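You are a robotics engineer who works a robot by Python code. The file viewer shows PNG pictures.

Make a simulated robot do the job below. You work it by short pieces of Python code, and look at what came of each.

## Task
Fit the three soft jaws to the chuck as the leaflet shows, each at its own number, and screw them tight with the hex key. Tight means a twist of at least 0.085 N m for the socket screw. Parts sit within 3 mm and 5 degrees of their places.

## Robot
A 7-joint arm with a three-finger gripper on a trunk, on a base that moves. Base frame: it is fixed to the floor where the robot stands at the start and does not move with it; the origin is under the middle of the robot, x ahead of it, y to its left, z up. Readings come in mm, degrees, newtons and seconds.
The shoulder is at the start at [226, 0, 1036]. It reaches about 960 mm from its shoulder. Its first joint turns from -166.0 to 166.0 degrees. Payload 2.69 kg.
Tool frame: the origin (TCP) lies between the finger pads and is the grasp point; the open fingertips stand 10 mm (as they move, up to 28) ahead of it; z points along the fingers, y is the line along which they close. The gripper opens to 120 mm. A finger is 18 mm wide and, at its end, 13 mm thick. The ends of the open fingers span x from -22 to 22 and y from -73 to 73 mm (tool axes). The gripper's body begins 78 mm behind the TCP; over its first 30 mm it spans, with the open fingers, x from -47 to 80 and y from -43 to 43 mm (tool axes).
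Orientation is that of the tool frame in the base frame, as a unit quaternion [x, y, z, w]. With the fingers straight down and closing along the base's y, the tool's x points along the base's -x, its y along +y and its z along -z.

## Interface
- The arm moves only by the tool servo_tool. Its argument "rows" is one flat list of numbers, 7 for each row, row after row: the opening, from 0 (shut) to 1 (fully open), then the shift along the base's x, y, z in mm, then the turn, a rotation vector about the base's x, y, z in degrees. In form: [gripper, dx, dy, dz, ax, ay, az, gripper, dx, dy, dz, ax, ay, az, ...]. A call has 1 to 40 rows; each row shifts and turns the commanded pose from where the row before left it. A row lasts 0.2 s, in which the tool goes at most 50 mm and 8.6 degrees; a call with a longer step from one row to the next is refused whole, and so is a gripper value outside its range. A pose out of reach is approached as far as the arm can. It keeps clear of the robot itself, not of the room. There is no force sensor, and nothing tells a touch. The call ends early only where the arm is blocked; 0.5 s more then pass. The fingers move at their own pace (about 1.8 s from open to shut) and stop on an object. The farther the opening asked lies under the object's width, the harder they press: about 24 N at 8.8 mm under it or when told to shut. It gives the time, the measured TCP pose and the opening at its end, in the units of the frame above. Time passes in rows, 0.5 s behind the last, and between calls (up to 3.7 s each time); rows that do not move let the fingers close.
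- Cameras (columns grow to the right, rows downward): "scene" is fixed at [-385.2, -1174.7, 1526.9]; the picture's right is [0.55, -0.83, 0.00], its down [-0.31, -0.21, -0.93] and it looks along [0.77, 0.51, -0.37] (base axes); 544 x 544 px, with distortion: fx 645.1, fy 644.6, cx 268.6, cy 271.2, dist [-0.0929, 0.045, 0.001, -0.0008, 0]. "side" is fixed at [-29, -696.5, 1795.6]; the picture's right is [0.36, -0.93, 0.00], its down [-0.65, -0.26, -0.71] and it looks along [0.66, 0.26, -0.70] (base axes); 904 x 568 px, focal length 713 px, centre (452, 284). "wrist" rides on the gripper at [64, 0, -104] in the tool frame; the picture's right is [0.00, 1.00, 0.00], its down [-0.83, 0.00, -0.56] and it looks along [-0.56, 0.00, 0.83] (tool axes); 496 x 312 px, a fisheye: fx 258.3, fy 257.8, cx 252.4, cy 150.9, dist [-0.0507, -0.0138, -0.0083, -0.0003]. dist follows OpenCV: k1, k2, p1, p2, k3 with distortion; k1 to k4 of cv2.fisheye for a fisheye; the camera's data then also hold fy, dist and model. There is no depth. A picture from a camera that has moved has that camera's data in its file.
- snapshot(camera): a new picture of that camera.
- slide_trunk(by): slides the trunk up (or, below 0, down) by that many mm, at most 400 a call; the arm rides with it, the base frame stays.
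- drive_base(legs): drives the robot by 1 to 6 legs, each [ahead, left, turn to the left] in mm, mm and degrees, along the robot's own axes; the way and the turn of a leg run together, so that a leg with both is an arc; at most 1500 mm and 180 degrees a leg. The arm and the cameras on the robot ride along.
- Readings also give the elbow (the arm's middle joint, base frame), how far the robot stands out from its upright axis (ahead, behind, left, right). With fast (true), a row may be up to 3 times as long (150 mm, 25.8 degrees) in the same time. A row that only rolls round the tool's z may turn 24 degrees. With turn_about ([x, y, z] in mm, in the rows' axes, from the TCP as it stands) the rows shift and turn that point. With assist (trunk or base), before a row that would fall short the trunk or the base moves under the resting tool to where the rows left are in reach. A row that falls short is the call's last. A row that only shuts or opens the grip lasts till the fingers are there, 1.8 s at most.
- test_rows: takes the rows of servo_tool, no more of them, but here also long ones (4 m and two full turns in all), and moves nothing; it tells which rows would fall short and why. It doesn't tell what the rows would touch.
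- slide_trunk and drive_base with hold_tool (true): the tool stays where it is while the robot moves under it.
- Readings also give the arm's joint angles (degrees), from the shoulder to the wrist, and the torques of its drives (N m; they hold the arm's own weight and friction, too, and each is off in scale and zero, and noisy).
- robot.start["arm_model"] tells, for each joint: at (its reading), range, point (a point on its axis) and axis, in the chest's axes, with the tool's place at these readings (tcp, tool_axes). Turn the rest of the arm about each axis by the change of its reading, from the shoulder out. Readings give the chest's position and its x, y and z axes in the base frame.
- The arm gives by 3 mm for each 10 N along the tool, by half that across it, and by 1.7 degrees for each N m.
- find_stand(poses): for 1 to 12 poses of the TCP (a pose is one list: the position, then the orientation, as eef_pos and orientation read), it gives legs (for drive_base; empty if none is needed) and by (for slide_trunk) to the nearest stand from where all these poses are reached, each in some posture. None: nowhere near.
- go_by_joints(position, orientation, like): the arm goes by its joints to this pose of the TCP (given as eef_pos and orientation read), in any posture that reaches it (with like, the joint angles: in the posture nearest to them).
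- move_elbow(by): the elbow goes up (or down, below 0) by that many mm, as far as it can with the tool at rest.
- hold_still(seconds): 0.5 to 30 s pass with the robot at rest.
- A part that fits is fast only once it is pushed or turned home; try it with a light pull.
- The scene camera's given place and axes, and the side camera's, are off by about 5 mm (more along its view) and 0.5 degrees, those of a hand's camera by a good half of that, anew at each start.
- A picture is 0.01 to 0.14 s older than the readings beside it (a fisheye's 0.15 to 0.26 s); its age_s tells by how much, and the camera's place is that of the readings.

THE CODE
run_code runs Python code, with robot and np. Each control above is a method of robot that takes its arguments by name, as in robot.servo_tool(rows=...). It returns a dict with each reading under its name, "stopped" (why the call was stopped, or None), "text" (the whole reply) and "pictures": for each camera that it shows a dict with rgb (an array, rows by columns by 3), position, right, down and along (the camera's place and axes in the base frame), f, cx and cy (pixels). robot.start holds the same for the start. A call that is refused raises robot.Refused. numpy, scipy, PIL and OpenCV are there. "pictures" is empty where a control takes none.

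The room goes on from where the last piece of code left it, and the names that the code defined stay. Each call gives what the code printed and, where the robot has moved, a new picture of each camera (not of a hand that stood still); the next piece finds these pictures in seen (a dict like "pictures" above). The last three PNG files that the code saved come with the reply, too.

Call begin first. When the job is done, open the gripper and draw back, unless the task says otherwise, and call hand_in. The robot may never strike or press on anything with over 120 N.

Request:
begin()

```text
The code runs in /workdir/runs/start0.
clock: 0.0
eef_pos: [321.2, -301.3, 1160.9]
orientation: [0.0, 1.0, 0.0, 0.001]
finger_gap: 120.0
joint angles: [5.9, 118.2, 48.3, 108.3, 46.2, 114.1, 45.1]
joint torques: [-1.24, 10.65, -6.04, -5.11, -0.04, -0.05, 0.07]
elbow: [529.1, -59.1, 1227.2]
trunk travel left (down, up): [-613.0, 0.0]
robot x, y, heading: [-0.1, -1.8, -0.2]
stands out: [604.0, 306.0, 306.0, 383.0]
chest position: [125.7, -0.5, 1036.7]
chest axes: [[1.0, 0.0, 0.0], [0.0, 1.0, 0.0], [0.0, 0.0, 1.0]]
at 0 s; pictures: scene, wrist, side
```

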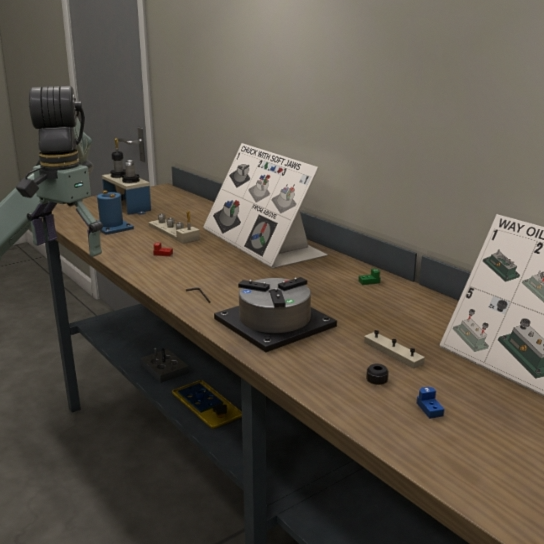

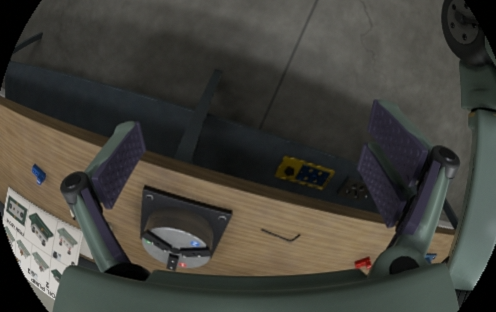

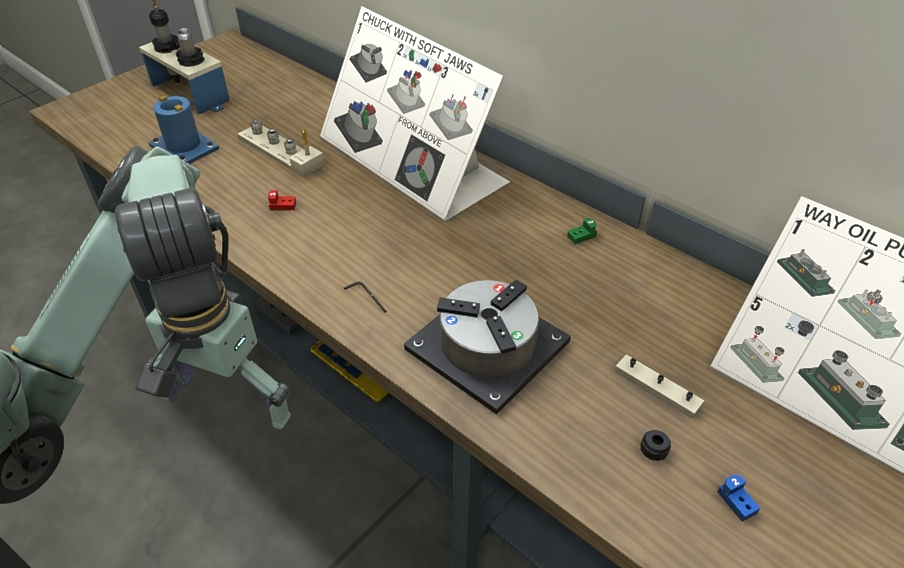

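```python
import numpy as np, cv2, json, time
from PIL import Image
print(robot.start.keys())
for k,v in robot.start.items():
    if k not in('pictures','text'): print(k,v)
for c,p in robot.start['pictures'].items():
    print(c,{k:(v if k!='rgb' else v.shape) for k,v in p.items()})
def crop(p,box,name,s=4):
    im=p['rgb'] if isinstance(p,dict) else p
    x0,y0,x1,y1=box
    c=cv2.resize(np.ascontiguousarray(im[y0:y1,x0:x1]),None,fx=s,fy=s,interpolation=cv2.INTER_CUBIC)
    Image.fromarray(c).save(name)
P=robot.start['pictures']
crop(P['side'],(310,0,520,230),'a.png',5)
crop(P['side'],(330,260,720,430),'b.png',3)
crop(P['scene'],(190,130,340,280),'c.png',6)
```

```text
dict_keys(['stopped', 'text', 'clock', 'eef_pos', 'orientation', 'finger_gap', 'joint angles', 'joint torques', 'elbow', 'trunk travel left (down, up)', 'robot x, y, heading', 'stands out', 'chest position', 'chest axes', 'pictures', 'arm_model'])
stopped None
clock 0.0
eef_pos [321.2, -301.3, 1160.9]
orientation [0.0, 1.0, 0.0, 0.001]
finger_gap 120.0
joint angles [5.9, 118.2, 48.3, 108.3, 46.2, 114.1, 45.1]
joint torques [-1.24, 10.65, -6.04, -5.11, -0.04, -0.05, 0.07]
elbow [529.1, -59.1, 1227.2]
trunk travel left (down, up) [-613.0, 0.0]
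robot x, y, heading [-0.1, -1.8, -0.2]
stands out [604.0, 306.0, 306.0, 383.0]
chest position [125.7, -0.5, 1036.7]
chest axes [[1.0, 0.0, 0.0], [0.0, 1.0, 0.0], [0.0, 0.0, 1.0]]
arm_model {'at': [5.86, 118.18, 48.35, 108.32, 46.16, 114.06, 45.11], 'range': [[-164.0, 164.0], [-66.0, 124.0], [-147.0, 147.0], [2.0, 147.0], [-164.0, 164.0], [-115.0, 115.0], [-172.0, 172.0]], 'point': [[100.0, 0.0, 100.0], [100.0, 0.0, 0.0], [194.7, -9.7, 51.0], [402.0, -57.5, 190.7], [352.8, -142.9, 260.0], [195.0, -301.3, 359.8], [195.0, -301.3, 289.8]], 'axis': [[0.0, 0.0, -1.0], [-0.102, -0.9948, 0.0], [0.8768, -0.0899, 0.4723], [0.2832, -0.6971, -0.6586], [-0.6444, -0.647, 0.4077], [0.7085, -0.7057, -0.0001], [0.0, 0.0001, -1.0]], 'slides': [False, False, False, False, False, False, False], 'tcp': [195.0, -301.3, 124.4], 'tool_axes': [[-1.0, -0.0001, 0.0], [-0.0001, 1.0, 0.0001], [0.0, 0.0001, -1.0]]}
scene {'position': array([ -385.2, -1174.7,  1526.9]), 'right': array([ 0.5521, -0.8337,  0.    ]), 'down': array([-0.3119, -0.2066, -0.9274]), 'along': array([ 0.7732,  0.5121, -0.3741]), 'f': 645.1, 'cx': 268.6, 'cy': 271.2, 'fy': 644.6, 'dist': array([-0.0929,  0.045 ,  0.001 , -0.0008,  0.    ]), 'model': 'radial', 'age_s': 0.087, 'rgb': (544, 544, 3)}
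wrist {'position': array([ 255.7, -302.1, 1263.5]), 'right': array([-5.4e-03,  1.0e+00,  1.0e-04]), 'down': array([0.8313, 0.0044, 0.5557]), 'along': array([ 0.5557,  0.0031, -0.8313]), 'f': 258.3, 'cx': 252.4, 'cy': 150.9, 'fy': 257.8, 'dist': array([-0.0507, -0.0138, -0.0083, -0.0003]), 'model': 'fisheye', 'age_s': 0.207, 'rgb': (312, 496, 3)}
side {'position': array([ -29. , -696.5, 1795.6]), 'right': array([ 0.3643, -0.9313,  0.    ]), 'down': array([-0.6524, -0.2552, -0.7136]), 'along': array([ 0.6646,  0.2599, -0.7005]), 'f': 713.0, 'cx': 452.0, 'cy': 284.0, 'age_s': 0.118, 'rgb': (568, 904, 3)}
at 0 s; pictures: a.png, b.png, c.png
```

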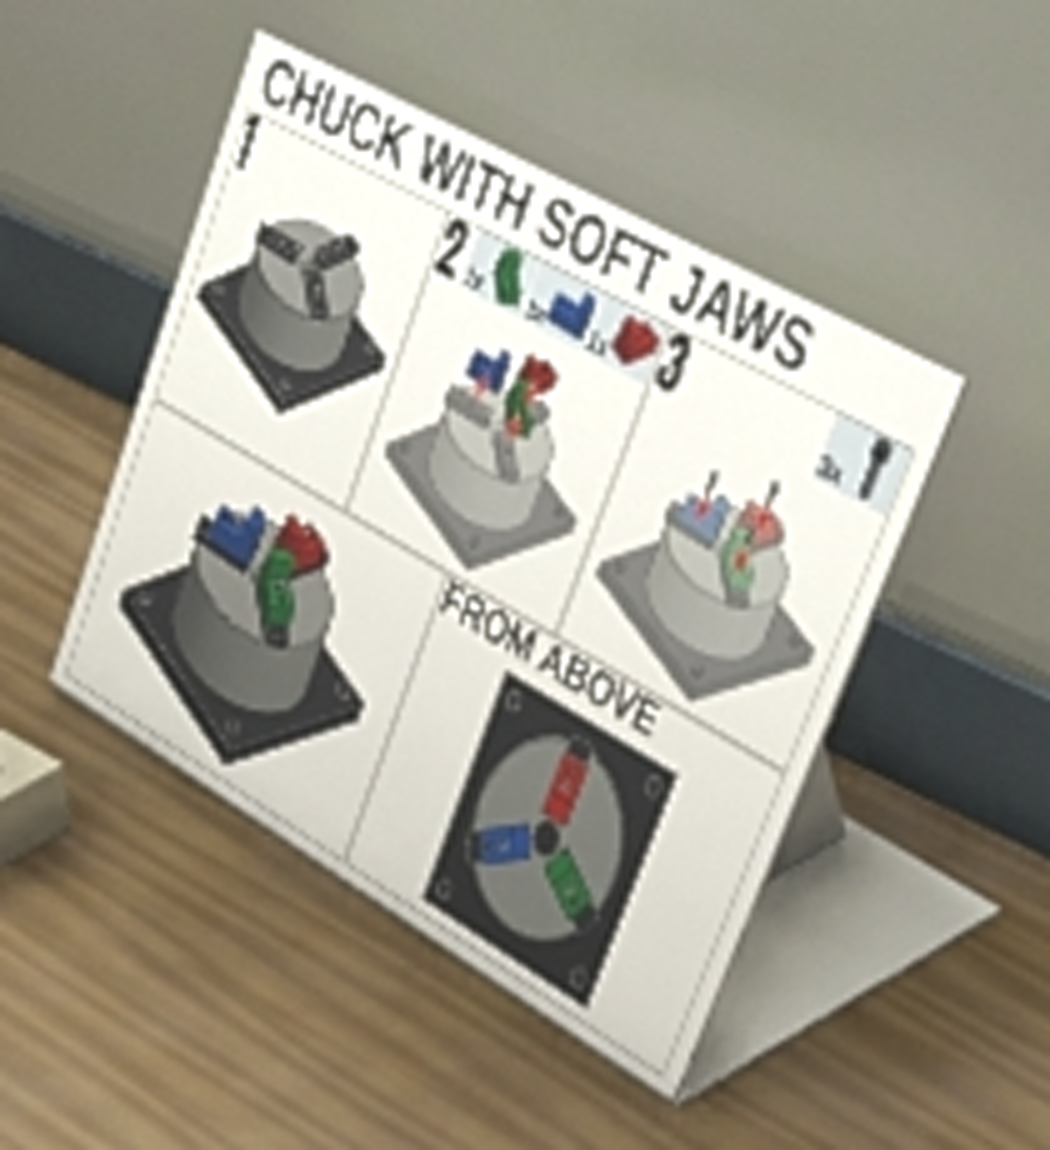

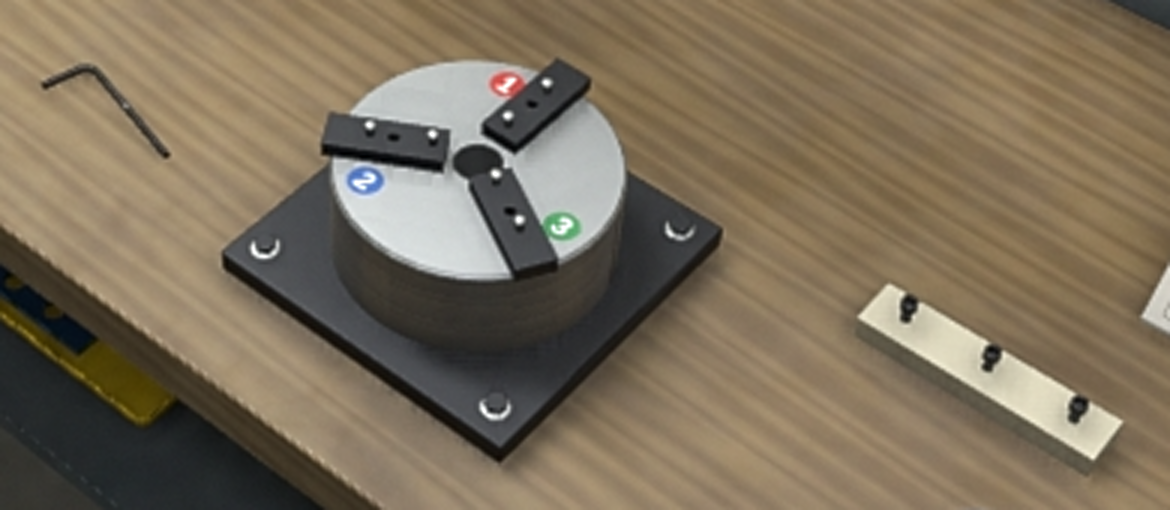

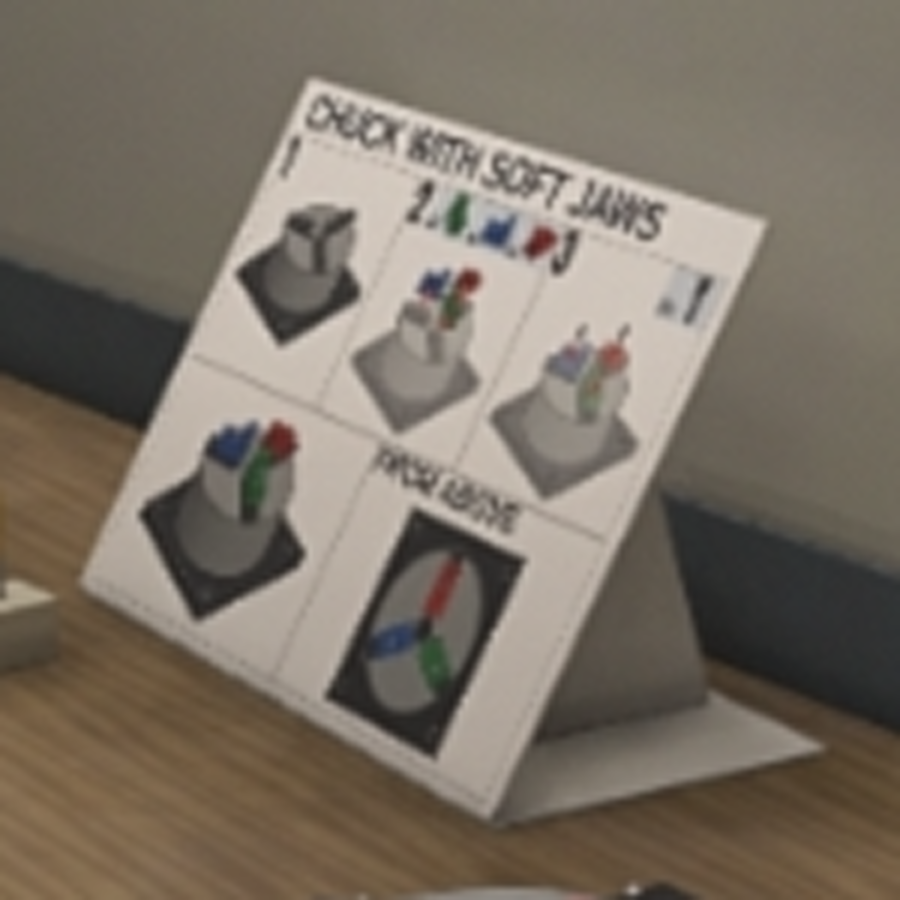

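```python
from scipy.spatial.transform import Rotation as Rot
from scipy.optimize import least_squares
np.set_printoptions(precision=2,suppress=True,linewidth=160)
def camR(p):
    R=np.array([p['right'],p['down'],p['along']],float).T
    u,s,vt=np.linalg.svd(R); return u@vt
def Kof(p): return np.array([[p['f'],0,p['cx']],[0,p.get('fy',p['f']),p['cy']],[0,0,1.]])
def rayc(p,uv):
    uv=np.array(uv,float).reshape(-1,1,2); K=Kof(p)
    m=p.get('model')
    if m=='fisheye':
        x=(uv[:,0,0]-K[0,2])/K[0,0]; y=(uv[:,0,1]-K[1,2])/K[1,1]
        td=np.hypot(x,y); k=p['dist']; th=td.copy()
        for i in range(20):
            f=th*(1+k[0]*th**2+k[1]*th**4+k[2]*th**6+k[3]*th**8)-td
            df=1+3*k[0]*th**2+5*k[1]*th**4+7*k[2]*th**6+9*k[3]*th**8
            th-=f/df
        s=np.sin(th)/np.maximum(td,1e-12)
        return np.c_[x*s,y*s,np.cos(th)]
    if m=='radial': n=cv2.undistortPoints(uv,K,np.array(p['dist']))[:,0]
    else: n=(uv[:,0]-K[:2,2])/[K[0,0],K[1,1]]
    d=np.c_[n,np.ones(len(n))]; return d/np.linalg.norm(d,axis=1)[:,None]
def ray(p,uv): return rayc(p,uv)@camR(p).T
def projc(p,c):
    c=np.array(c,float).reshape(-1,3); K=Kof(p); m=p.get('model')
    if m=='fisheye':
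        r=np.hypot(c[:,0],c[:,1]); th=np.arctan2(r,c[:,2]); k=p['dist']
        td=th*(1+k[0]*th**2+k[1]*th**4+k[2]*th**6+k[3]*th**8)
        n=c[:,:2]*(td/np.maximum(r,1e-12))[:,None]
    else:
        n=c[:,:2]/c[:,2:]
        if m=='radial':
            k=p['dist']; r2=(n**2).sum(1); x,y=n.T; g=1+k[0]*r2+k[1]*r2**2+k[4]*r2**3
            n=np.c_[x*g+2*k[2]*x*y+k[3]*(r2+2*x*x), y*g+k[2]*(r2+2*y*y)+2*k[3]*x*y]
    return n*[K[0,0],K[1,1]]+K[:2,2]
def proj(p,X): return projc(p,(np.array(X,float).reshape(-1,3)-p['position'])@camR(p))
def tri(obs):
    A=np.zeros((3,3));b=np.zeros(3)
    for p,uv in obs:
        d=ray(p,uv)[0]; M=np.eye(3)-np.outer(d,d); A+=M; b+=M@p['position']
    X=np.linalg.solve(A,b)
    return X,[np.round(proj(p,X)[0]-uv,1).tolist() for p,uv in obs]
def onz(p,uv,z):
    d=ray(p,uv); t=(z-p['position'][2])/d[:,2]; return (p['position']+d*t[:,None]).squeeze()
S,D=P['scene'],P['side']
for n,a,b in [('chuck c',(274,286),(489,314)),('plate corner near',(266,346),(497,407)),('plate left',(215,313),(404,344)),('plate right',(336,321),(571,337)),('red',(162,250),(282,202)),('green',(370,278),(582,233)),('blue',(430,404),(739,499)),('key bend',(199,289),(360,283)),('key end',(209,302),(385,311)),('key short',(186,291),(345,288)),('screw1',(376.5,332),(633,361)),('screw2',(394,341),(660,378)),('screw3',(413,350),(689,395)),('ring',(377,370),(656,440)),('leaf tl',(242,143),(361,6)),('leaf tr',(318,166),(503,76)),('leaf br',(272,267),(446,220)),('leaf bl',(203,227),(320,136))]:
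    print(n,*tri([(S,a),(D,b)]))
```

```text
chuck c [ 711.75 -466.51  966.71] [[1.5, -0.7], [-2.0, 1.2]]
plate corner near [ 603.73 -519.13  882.5 ] [[2.3, -1.0], [-2.9, 1.7]]
plate left [ 670.07 -332.3   881.82] [[1.8, -0.6], [-2.3, 1.3]]
plate right [ 780.92 -589.67  887.24] [[2.4, -1.2], [-3.1, 1.9]]
red [932.66  66.12 877.36] [[2.5, -0.8], [-3.3, 1.7]]
green [1057.01 -541.78  884.25] [[1.5, -0.9], [-2.0, 1.3]]
blue [ 578.03 -884.18  886.13] [[1.9, -1.0], [-2.4, 1.3]]
key bend [ 789.61 -187.31  864.22] [[1.9, -0.7], [-2.4, 1.3]]
key end [ 738.83 -261.74  866.22] [[2.4, -0.9], [-3.1, 1.7]]
key short [ 767.38 -165.07  862.08] [[2.7, -0.9], [-3.5, 1.9]]
screw1 [ 756.64 -697.84  900.33] [[2.0, -1.1], [-2.6, 1.6]]
screw2 [ 738.82 -744.78  900.06] [[1.7, -1.0], [-2.3, 1.4]]
screw3 [ 721.94 -792.52  900.78] [[1.5, -0.8], [-1.9, 1.1]]
ring [ 627.54 -758.96  891.28] [[2.2, -1.2], [-2.8, 1.6]]
leaf tl [1325.12   53.73 1134.21] [[2.1, -1.2], [-3.0, 2.1]]
leaf tr [1128.5  -339.37 1143.27] [[2.0, -1.3], [-2.9, 2.2]]
leaf br [1006.33 -272.06  873.68] [[2.3, -1.1], [-3.0, 1.9]]
leaf bl [1191.16  120.48  868.99] [[2.2, -0.9], [-2.9, 1.7]]
at 0 s; pictures: none, as the robot has not moved
```

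```python
E=onz(D,[(31,113),(240,270),(450,424),(640,567)],865); print(E)
E2=onz(S,[(60,232),(250,385),(480,530)],865); print(E2)
d=E[-1]-E[0]; d/=np.linalg.norm(d); n=np.array([-d[1],d[0],0]); print(d,n,np.degrees(np.arctan2(n[1],n[0])),E@n)
for nm,X in dict(chuck=(712,-467),red=(933,66),green=(1057,-542),blue=(578,-884),key=(780,-200),screw=(739,-745)).items():
    print(nm,np.array(X)@n[:2],np.array(X)@-d[:2])
def Rdown(yaw):
    # yaw=0: tool x along base -x (camera on the robot's side); yaw about base z
    return Rot.from_euler('z',yaw,degrees=True)*Rot.from_quat([0,1,0,0])
poses=[[712,-467,1000,*Rdown(-25).as_quat()],[933,66,880,*Rdown(-25).as_quat()],[1057,-542,880,*Rdown(-25).as_quat()],[578,-884,880,*Rdown(-25).as_quat()]]
for p in poses: print(robot.find_stand(poses=[p])['text'])
print(robot.find_stand(poses=poses))
crop(P['wrist'],(0,0,496,312),'a.png',3)
crop(P['side'],(100,180,320,440),'b.png',4)
crop(P['scene'],(0,70,150,280),'c.png',5)
```

```text
[[1036.21  834.64  865.  ]
 [ 742.42   37.99  865.  ]
 [ 563.77 -461.33  865.  ]
 [ 445.58 -778.72  865.  ]]
[[  892.78   488.67   865.  ]
 [  478.2   -560.3    865.  ]
 [  343.15 -1045.18   865.  ]]
[-0.34 -0.94  0.  ] [ 0.94 -0.34  0.  ] -20.10680761595386 [686.13 684.11 688.   686.13]
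chuck 829.1472138911371 -193.77279916584024
red 853.4479308503512 382.71612107050584
green 1178.9034868454778 -145.60071670007207
blue 846.6666764718555 -631.4234228725622
key 801.2159166644103 80.3309086442371
screw 950.0700693742203 -445.54782378467996
legs: [[75.0, -150.0, 0.0]]
by: 0.0
legs: [[150.0, 0.0, 0.0]]
by: 0.0
legs: [[375.0, -225.0, 0.0]]
by: 0.0
legs: [[150.0, -375.0, 0.0]]
by: 0.0
{'stopped': None, 'text': 'legs: [[300.0, -300.0, 0.0]]\nby: 0.0', 'legs': [[300.0, -300.0, 0.0]], 'by': 0.0, 'pictures': {}}
at 0 s; pictures: scene, wrist, side, a.png, b.png, c.png
```

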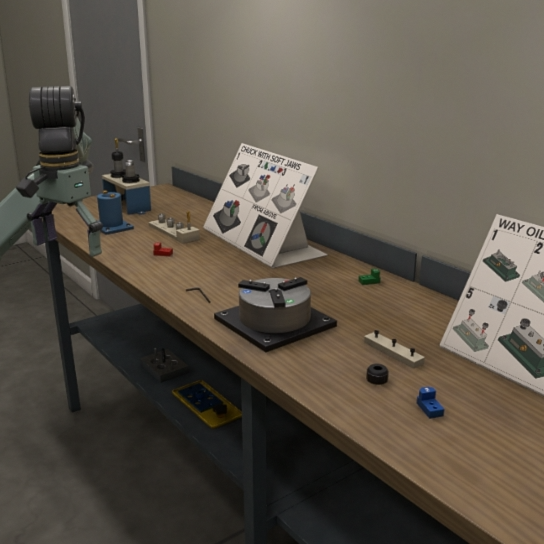

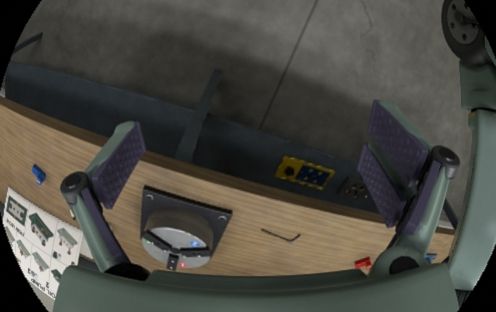

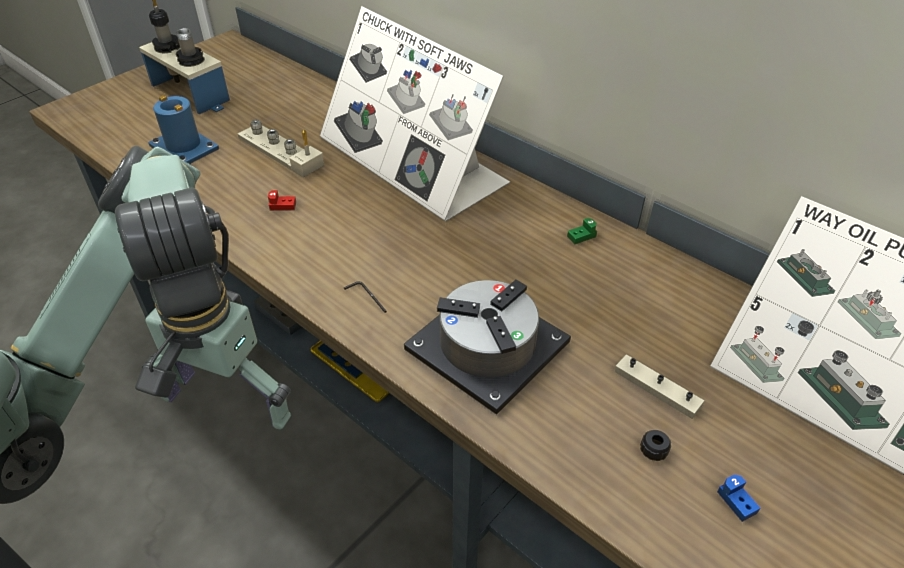

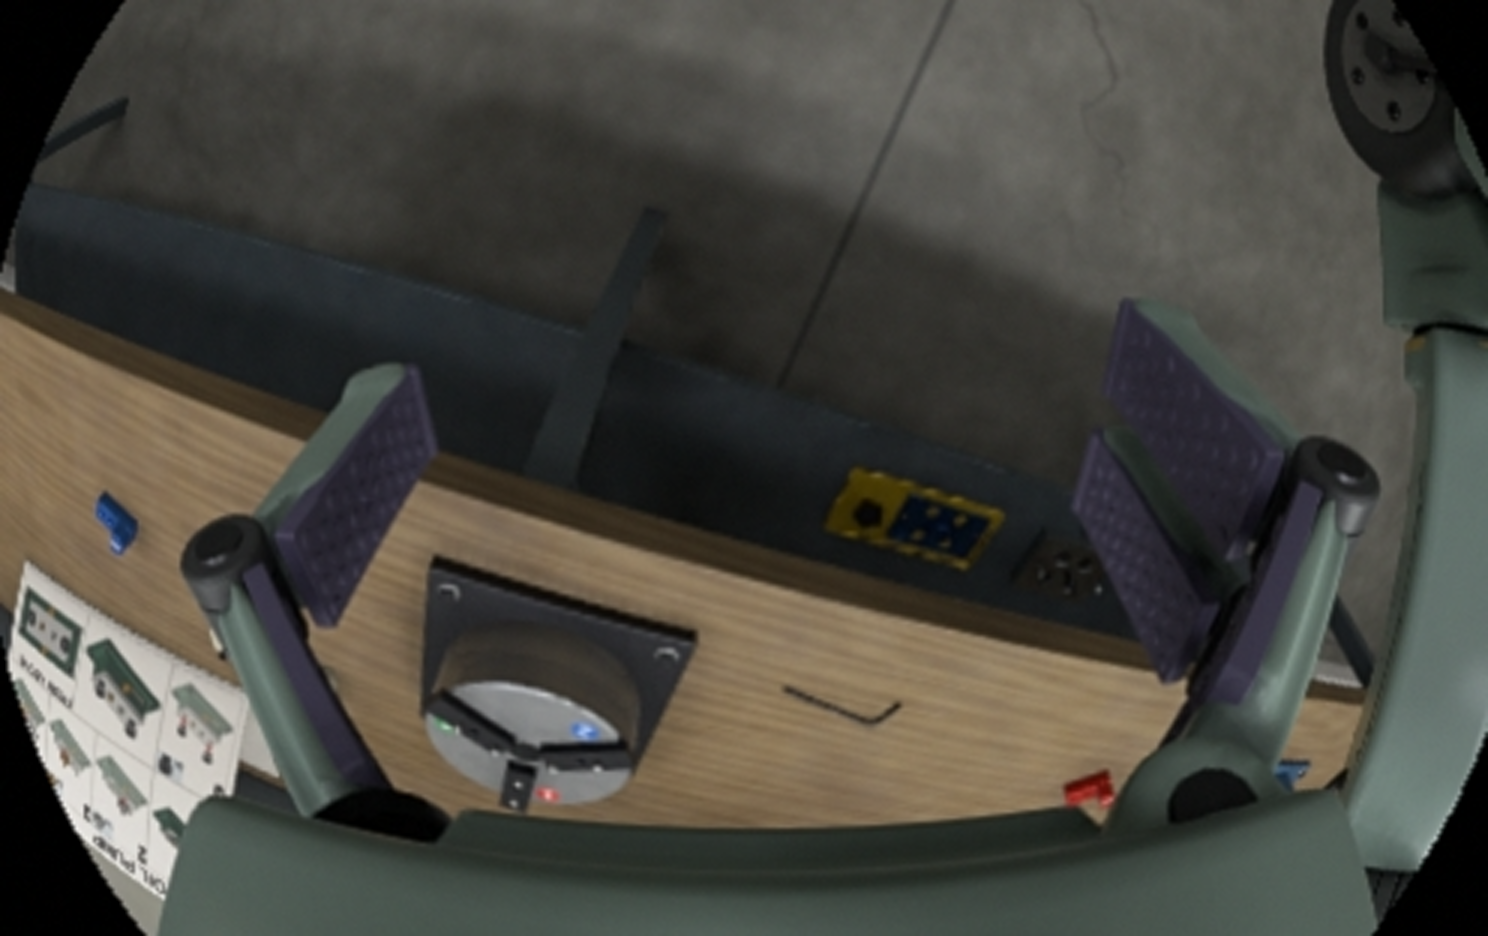

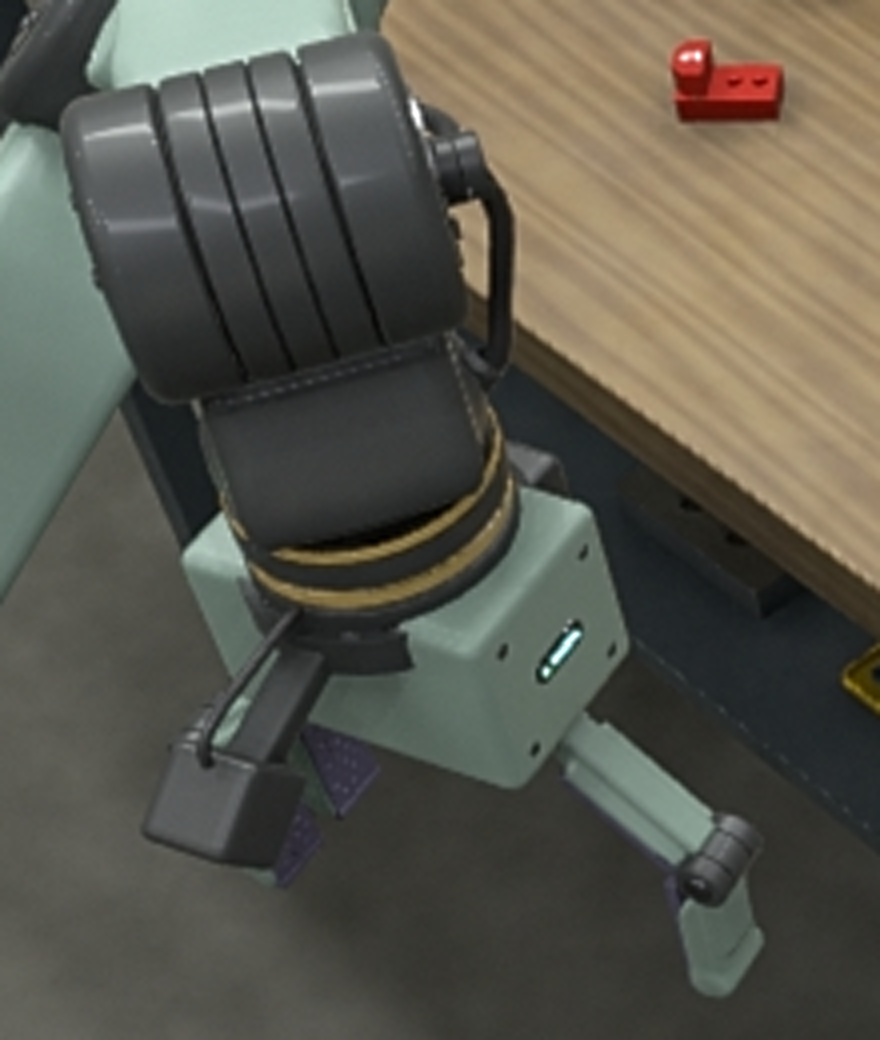

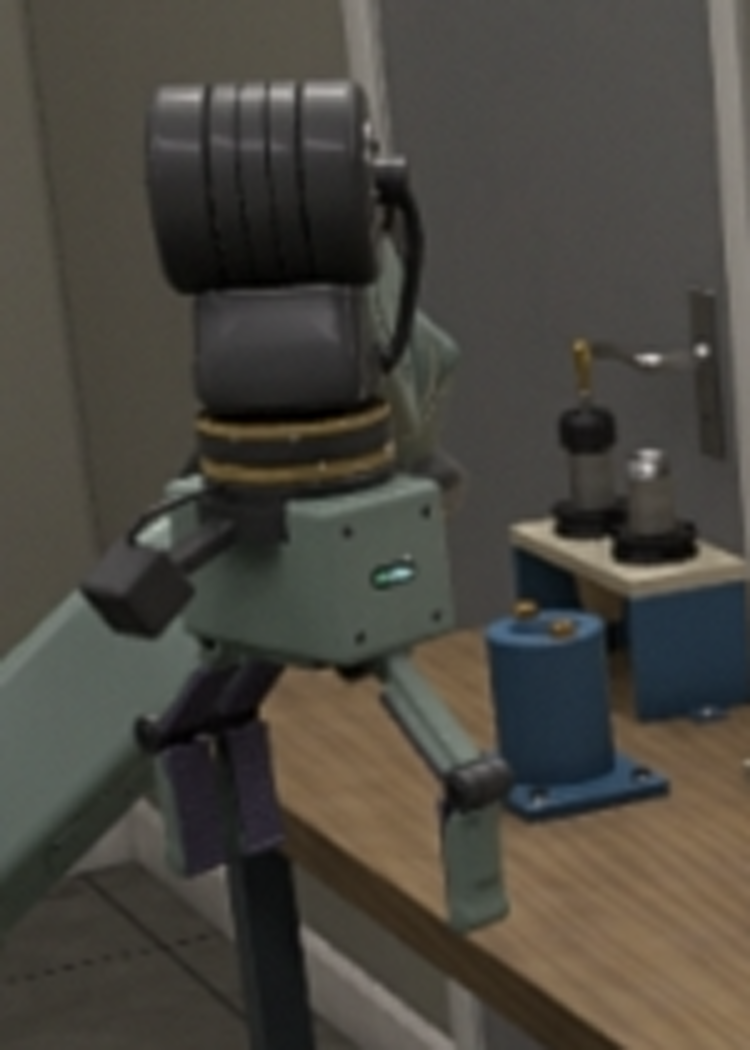

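```python
AM=robot.start['arm_model']
q0=np.array(AM['at']); AX=np.array(AM['axis']); AX/=np.linalg.norm(AX,axis=1)[:,None]; PT=np.array(AM['point']); RNG=np.array(AM['range'])
T0R=Rot.from_matrix(np.array(AM['tool_axes']).T); T0p=np.array(AM['tcp'])
def fk(q,full=False):
    R=np.eye(3); t=np.zeros(3); pts=[];axs=[]
    for i in range(7):
        pts.append(R@PT[i]+t); axs.append(R@AX[i])
        Ri=Rot.from_rotvec(AX[i]*np.radians(q[i]-q0[i])).as_matrix()
        t=t+R@(PT[i]-Ri@PT[i]); R=R@Ri
    p=R@T0p+t; Rt=R@T0R.as_matrix()
    return (p,Rt,np.array(pts),np.array(axs)) if full else (p,Rt)
print(fk(np.zeros(7),True))
ST={}
def upd(r):
    global last
    if 'eef_pos' in r: last=r
    if r.get('stopped'): print('STOPPED:',r['stopped'])
    return r
def pos(): return np.array(last['eef_pos'],float)
def ori(): return Rot.from_quat(last['orientation'])
def status():
    print('t',last['clock'],'pos',last['eef_pos'],'q',last['orientation'],'gap',last['finger_gap'],'\n J',last['joint angles'],'tau',last['joint torques'],'elbow',last['elbow'],'base',last['robot x, y, heading'])
last=robot.start
r=upd(robot.drive_base(legs=[[147,-181,-20]]))
print(r['text'])
```

```text
(array([ 100.12,   -0.05, -955.5 ]), array([[-1., -0.,  0.],
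       [-0.,  1., -0.],
       [-0., -0., -1.]]), array([[ 100.  ,    0.  ,  100.  ],
       [ 100.  ,    0.  ,    0.  ],
       [ 100.  ,    0.01, -108.  ],
       [ 135.32,   -0.03, -360.04],
       [ 100.07,    0.  , -475.25],
       [ 100.1 ,    0.  , -720.1 ],
       [ 100.1 ,   -0.01, -790.1 ]]), array([[ 0.,  0., -1.],
       [ 0., -1.,  0.],
       [ 0.,  0., -1.],
       [ 0., -1.,  0.],
       [ 0., -0., -1.],
       [ 0., -1.,  0.],
       [ 0., -0., -1.]]))
clock: 2.3
eef_pos: [309.3, -595.7, 1160.9]
orientation: [0.176, 0.984, 0.0, 0.0]
finger_gap: 120.0
joint angles: [5.9, 118.2, 48.3, 108.3, 46.2, 114.1, 45.1]
joint torques: [-1.46, 10.29, -6.1, -5.25, -0.05, -0.08, 0.08]
elbow: [588.3, -439.0, 1227.6]
trunk travel left (down, up): [-613.0, 0.0]
robot x, y, heading: [110.3, -197.3, -20.4]
stands out: [604.0, 306.0, 306.0, 383.0]
chest position: [229.2, -245.2, 1034.7]
chest axes: [[0.9385, -0.3454, -0.0002], [0.3454, 0.9385, 0.0002], [0.0001, -0.0003, 1.0]]
at 2 s; pictures: scene, wrist, side
```

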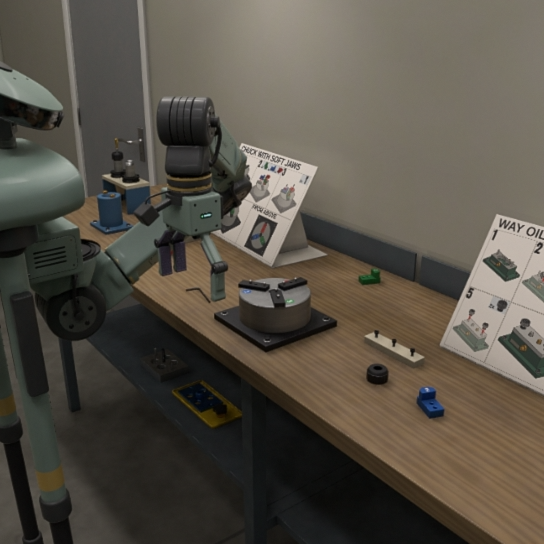

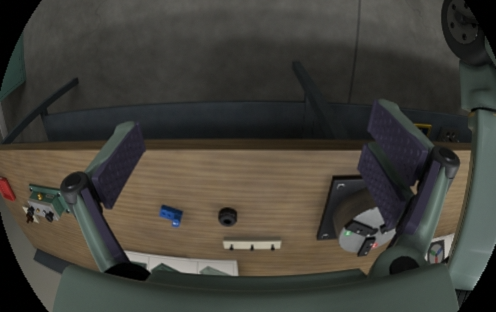

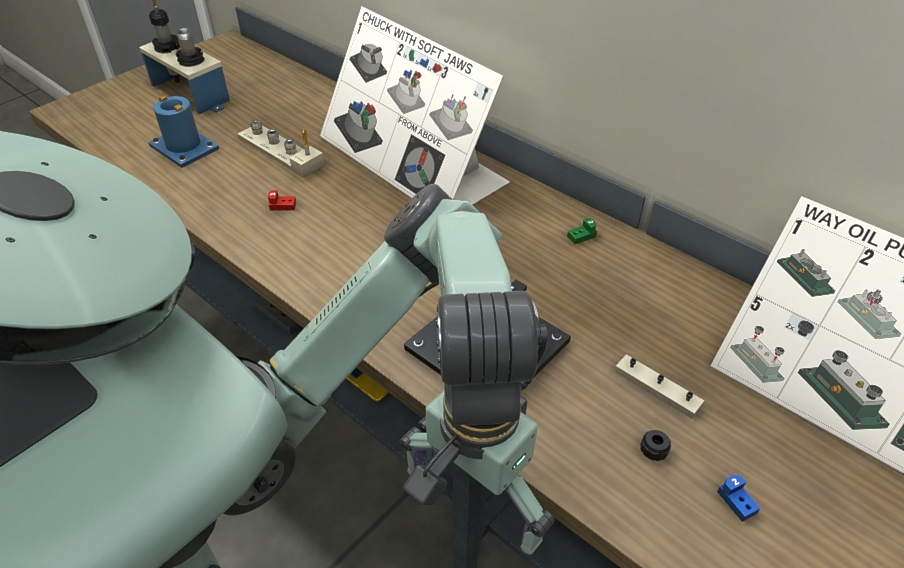

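```python
G=[1.0]
CMD={'p':pos(),'R':ori()}
def mkrows(p0,R0,p1,R1,g,v=40,w=7,nmin=1):
    dp=np.array(p1,float)-p0; dr=np.degrees((R1*R0.inv()).as_rotvec())
    n=int(max(nmin,np.ceil(np.linalg.norm(dp)/v),np.ceil(np.linalg.norm(dr)/w)))
    return [[g,*(dp/n),*(dr/n)]]*n
def send(rows,**kw):
    r=None
    for i in range(0,len(rows),40):
        r=upd(robot.servo_tool(rows=[float(x) for row in rows[i:i+40] for x in row],**kw))
        if r['stopped']: break
    return r
def test(rows):
    return robot.test_rows(rows=[float(x) for row in rows for x in row])['text']
def err(p,R): return np.array(p)-pos(), np.degrees((R*ori().inv()).as_rotvec())
tp=np.array([700,-462,1100.]); tR=Rdown(-20)
rows=mkrows(pos(),ori(),tp,tR,1.0)
print(test(rows))
r=send(rows); print(r['text']); print(err(tp,tR))
for i in range(3):
    r=send([[1,0,0,0,0,0,0]]); print(err(tp,tR), r['joint angles'], list(r['pictures']))
```

```text
every row is in reach
clock: 5.0
eef_pos: [698.7, -459.6, 1101.0]
orientation: [0.176, 0.984, 0.001, 0.0]
finger_gap: 120.0
joint angles: [-51.4, 112.9, 61.6, 100.6, 60.2, 111.0, 119.2]
joint torques: [-1.78, 13.79, -7.85, -3.69, 0.08, -0.1, 0.02]
elbow: [618.9, -138.7, 1189.8]
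joints allow a turn about the tool's z of: [50.0, -290.0]
trunk travel left (down, up): [-613.0, 0.0]
robot x, y, heading: [110.4, -197.7, -20.4]
stands out: [690.0, 306.0, 306.0, 306.0]
chest position: [230.1, -246.2, 1034.9]
chest axes: [[0.9384, -0.3456, 0.0001], [0.3456, 0.9384, 0.0], [-0.0001, 0.0001, 1.0]]
(array([ 1.3, -2.4, -1. ]), array([-0.11,  0.02,  0.28]))
(array([ 1.7, -3. , -0.6]), array([-0.04, -0.23, -0.19])) [-51.3, 113.0, 61.7, 100.6, 60.0, 111.0, 118.7] []
(array([ 1.7, -2.9, -0.6]), array([-0.04, -0.23, -0.19])) [-51.3, 113.0, 61.7, 100.6, 60.0, 111.0, 118.7] []
(array([ 1.8, -2.9, -0.6]), array([-0.04, -0.23, -0.19])) [-51.3, 113.0, 61.7, 100.6, 60.0, 111.0, 118.7] []
at 6 s; pictures: scene, wrist, side
```

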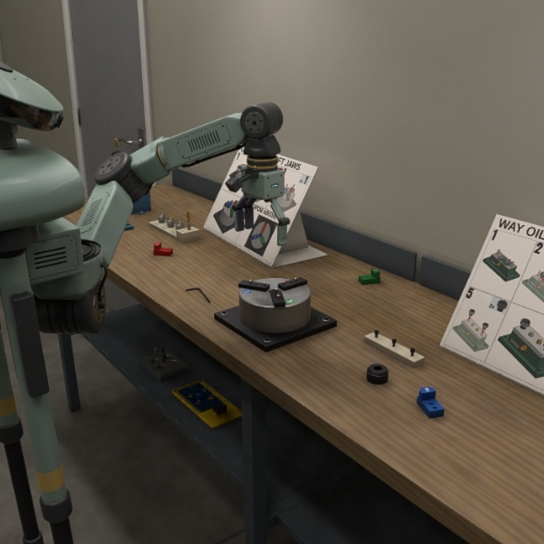

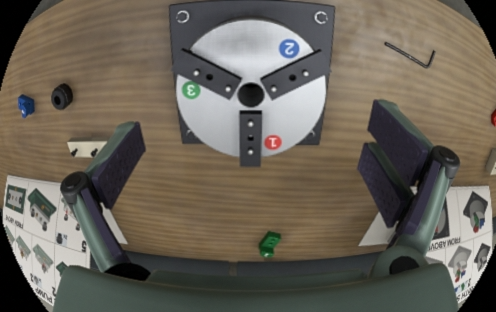

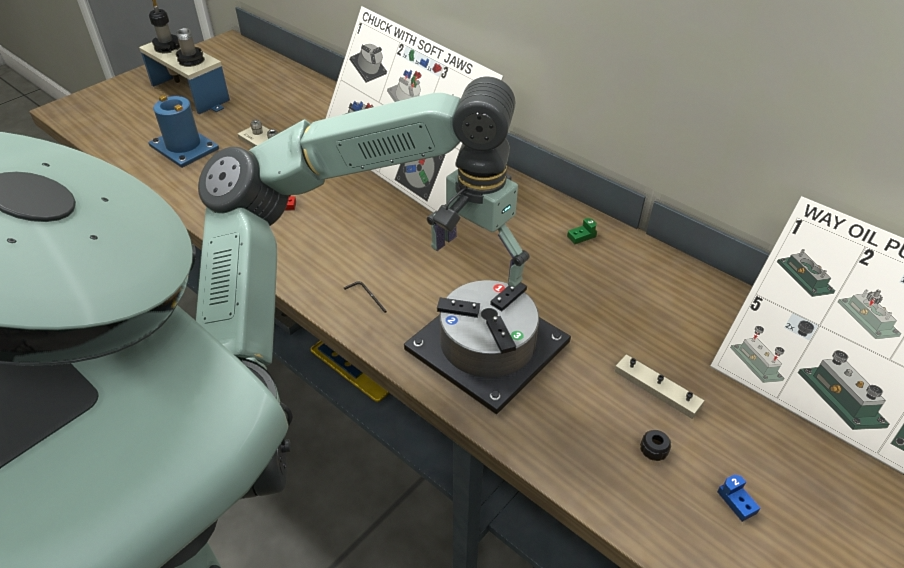

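```python
import pickle,os
VIEWS={}
def goto(p=None,R=None,g=None,v=40,w=7,fix=1,tol=0.4,chk=True,verbose=False):
    p=pos() if p is None else np.array(p,float); R=ori() if R is None else R
    if g is not None: G[0]=g
    rows=mkrows(pos(),ori(),p,R,G[0],v,w)
    if chk and len(rows)>2 and len(rows)<=40:
        t=test(rows)
        if 'every row is in reach' not in t:
            print('NOT MOVED:',t); return False
    r=send(rows+[[G[0],0,0,0,0,0,0]])
    if r['stopped']: return False
    for i in range(fix):
        e,er=err(p,R)
        if verbose: print(' err',e,er)
        if np.linalg.norm(e)<tol and np.linalg.norm(er)<0.2: break
        if np.linalg.norm(e)>15: print('big error',e); return False
        r=send([[G[0],*e,*er],[G[0],0,0,0,0,0,0]])
        if r['stopped']: return False
    if verbose: print(' final',*err(p,R))
    return True
def snap(name=None,cam='wrist'):
    r=robot.snapshot(camera=cam); upd(r)
    p=dict(r['pictures'][cam]); p['eef']=pos(); p['R']=ori(); p['gap']=last['finger_gap']; p['J']=np.array(last['joint angles']); p['base']=np.array(last['robot x, y, heading'])
    if name: VIEWS[name]=p
    return p
goto([705,-464,1020],Rdown(-20),fix=3,verbose=True)
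p=snap('c0'); print(robot.snapshot(camera='wrist')['text'])
for i in range(4):
    r=upd(robot.hold_still(seconds=0.5)); print(r['eef_pos'],r['orientation'],r['joint angles'],r['robot x, y, heading'],r['chest position'])
p=snap('c0')
print(ori().inv().apply(p['position']-pos()), ori().inv().as_matrix()@camR(p))
crop(p,(80,0,420,230),'a.png',4)
```

```text
err [-1.1  0.1 -2.3] [ 0.08  0.45 -0.19]
 err [-0.6  0.5  1.7] [-0.08 -0.45  0.28]
 err [ 1.   2.4 -0.3] [-0.07  0.25  0.15]
 final [-0.3 -0.4  2.1] [-0.07  0.25  0.15]
taken
[705.2, -463.9, 1018.0] [0.175, 0.985, 0.001, 0.002] [-52.7, 107.0, 68.0, 108.9, 66.4, 104.1, 117.4] [110.4, -197.7, -20.4] [230.2, -246.2, 1034.4]
[705.2, -463.9, 1018.0] [0.175, 0.985, 0.001, 0.002] [-52.7, 107.0, 68.0, 108.9, 66.4, 104.1, 117.4] [110.4, -197.7, -20.4] [230.2, -246.2, 1034.4]
[705.2, -463.9, 1018.0] [0.175, 0.985, 0.001, 0.002] [-52.7, 107.0, 68.0, 108.9, 66.4, 104.1, 117.4] [110.4, -197.7, -20.4] [230.2, -246.2, 1034.4]
[705.2, -463.9, 1018.0] [0.175, 0.985, 0.001, 0.002] [-52.7, 107.0, 68.0, 108.9, 66.4, 104.1, 117.4] [110.4, -197.7, -20.4] [230.2, -246.2, 1034.4]
[  64.58   -0.66 -103.13] [[ 0.01 -0.83 -0.55]
 [ 1.    0.01  0.  ]
 [ 0.   -0.55  0.83]]
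at 11 s; pictures: scene, wrist, side, a.png
```

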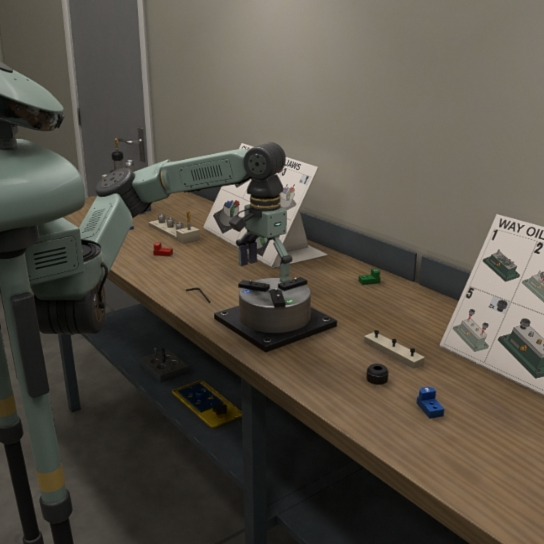

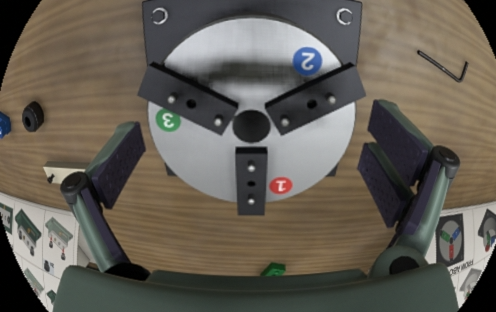

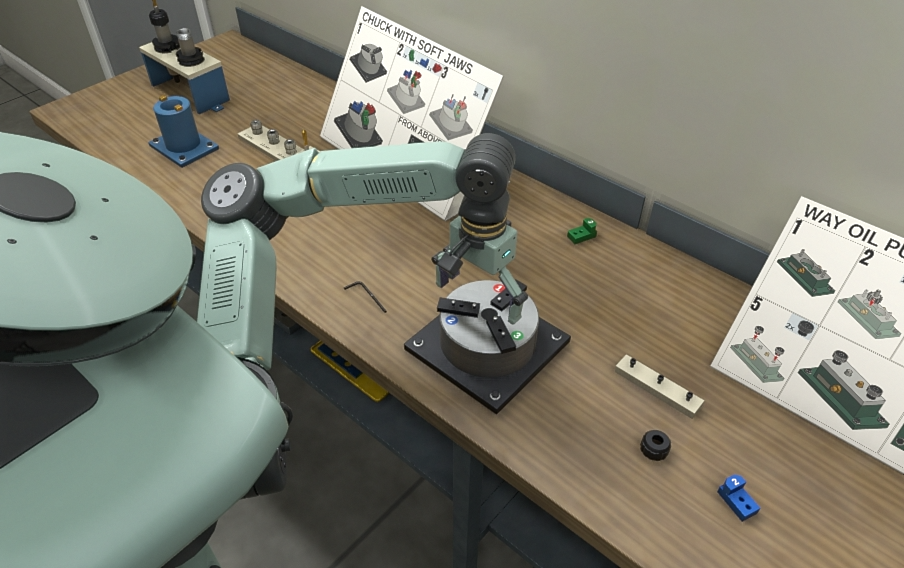

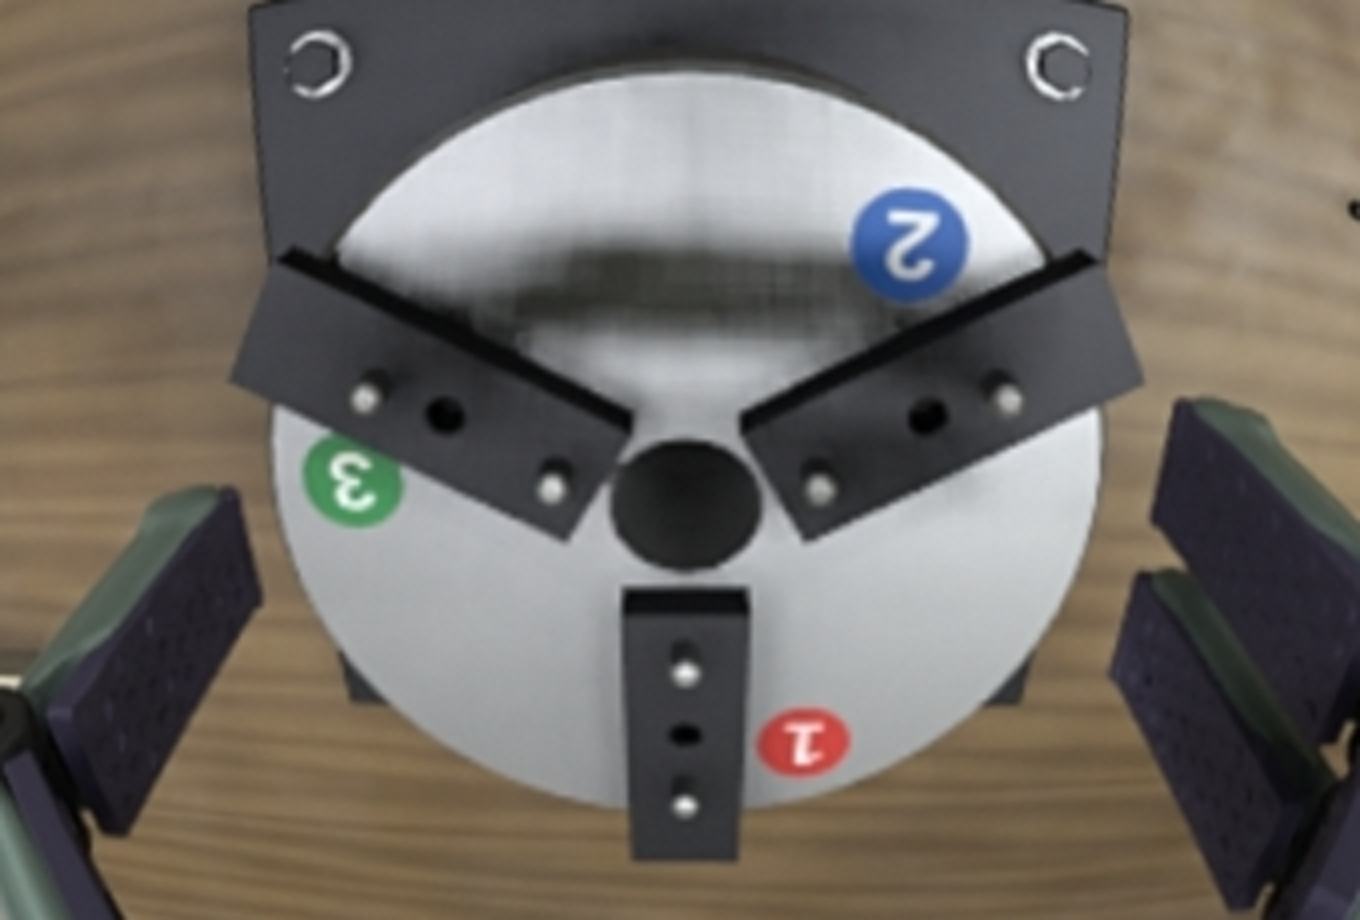

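```python
def Rt(yaw,tilt=0,roll=0):
    # tilt>0: fingers lean toward the camera's side (tool +x), so the camera looks more straight down
    return Rdown(yaw)*Rot.from_euler('y',tilt,degrees=True)*Rot.from_euler('x',roll,degrees=True)
print(Rt(-20,30).apply([[0,0,1],[-.56,0,.83]]))
C=np.array([708,-466,965.])
plan=[(-20,15,0,1020,0),(-20,30,0,1020,0),(-20,0,0,1060,-30),(-55,10,0,1020,0),(20,10,0,1020,0),(60,10,0,1030,0),(100,0,0,1020,0),(130,0,0,1020,-10),(160,0,0,1020,-10),(200,0,0,1020,-10),(240,0,0,1020,-10)]
for i,(yaw,tilt,roll,z,off) in enumerate(plan):
    R=Rt(yaw,tilt,roll); p=np.array([C[0],C[1],z])+off*Rot.from_euler('z',yaw,degrees=True).apply([1,0,0])
    ok=goto(p,R,fix=0)
    if not ok: break
    robot.hold_still(seconds=0.5)
    v=snap('c%d'%(i+1)); print(i+1,err(p,R),v['J'],ori().inv().apply(v['position']-pos()),np.degrees(Rot.from_matrix(ori().inv().as_matrix()@camR(v)).as_rotvec()))
def sheet(ims,name,cols=3,s=1):
    ims=[i['rgb'] if isinstance(i,dict) else i for i in ims]
    while len(ims)%cols: ims.append(np.zeros_like(ims[0]))
    a=np.vstack([np.hstack(ims[i:i+cols]) for i in range(0,len(ims),cols)])
    if s!=1: a=cv2.resize(a,None,fx=s,fy=s,interpolation=cv2.INTER_CUBIC)
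    Image.fromarray(a).save(name)
sheet([VIEWS[k] for k in VIEWS],'a.png')
```

```text
[[-0.47  0.17 -0.87]
 [ 0.07 -0.02 -1.  ]]
1 (array([-0.1, -0.8, -0.2]), array([ 0.19, -0.31, -0.52])) [-47.2 108.9  75.   96.6  55.7 110.  121.5] [  64.41   -2.19 -103.92] [-26.64 -26.41  86.88]
2 (array([0.3, 0.2, 0.2]), array([0.15, 0.32, 0.36])) [-41.5 111.9  85.3  86.   44.8 115.4 127. ] [  63.21    0.62 -104.29] [-26.35 -26.27  86.87]
3 (array([ 0.01,  0.86, -0.6 ]), array([-0.06, -0.34, -0.08])) [-57.3 116.6  67.  109.2  56.6 100.5 119.1] [  64.01   -0.96 -102.42] [-26.47 -26.32  86.86]
4 (array([-0.9,  0.1,  0.6]), array([-0.07,  0.08, -0.11])) [-46.7 109.1  73.1 101.6  63.  110.7 153.3] [  64.28   -0.39 -102.99] [-26.52 -26.36  86.88]
5 (array([ 2.2, -0.2, -0.9]), array([-0.17,  0.18, -0.11])) [-54.5 112.   74.4 102.9  54.9  98.5  84.6] [  63.28   -1.37 -103.06] [-26.5  -26.38  87.02]
6 (array([-1.3, -2. ,  0.3]), array([ 0.24, -0.05,  0.28])) [-58.7 111.8  71.4 106.3  56.1  93.2  45.5] [  64.27   -1.23 -103.43] [-26.67 -26.42  86.83]
7 (array([-1. ,  1. ,  1.3]), array([ 0.09, -0.07, -0.23])) [-54.5 113.7  72.7 107.8  61.9  97.7   0.7] [  64.27    0.05 -105.02] [-26.36 -26.4   86.95]
8 (array([ 0.33, -1.26, -0.5 ]), array([-0.26, -0.01,  0.05])) [-53.1 113.8  73.5 106.2  62.3  98.1 -28.8] [  64.52    1.36 -103.53] [-26.54 -26.37  86.96]
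9 (array([-0.8 ,  0.38, -1.7 ]), array([-0.13, -0.09,  0.04])) [-53.8 115.   74.4 105.9  61.4  96.9 -57.5] [  62.65    0.95 -103.35] [-26.5  -26.37  87.02]
10 (array([1.3 , 1.52, 1.7 ]), array([ 0.02, -0.11, -0.15])) [-55.  114.5  73.9 106.9  61.7  96.9 -97.6] [  64.25    0.5  -105.03] [-26.39 -26.4   87.12]
11 (array([-0.5 , -1.14, -1.5 ]), array([ 0.14,  0.21, -0.1 ])) [ -56.3  114.4   72.9  107.9   61.6   97.3 -137.5] [  63.49    0.38 -102.22] [-26.4  -26.43  87.07]
at 34 s; pictures: scene, wrist, side, a.png
```

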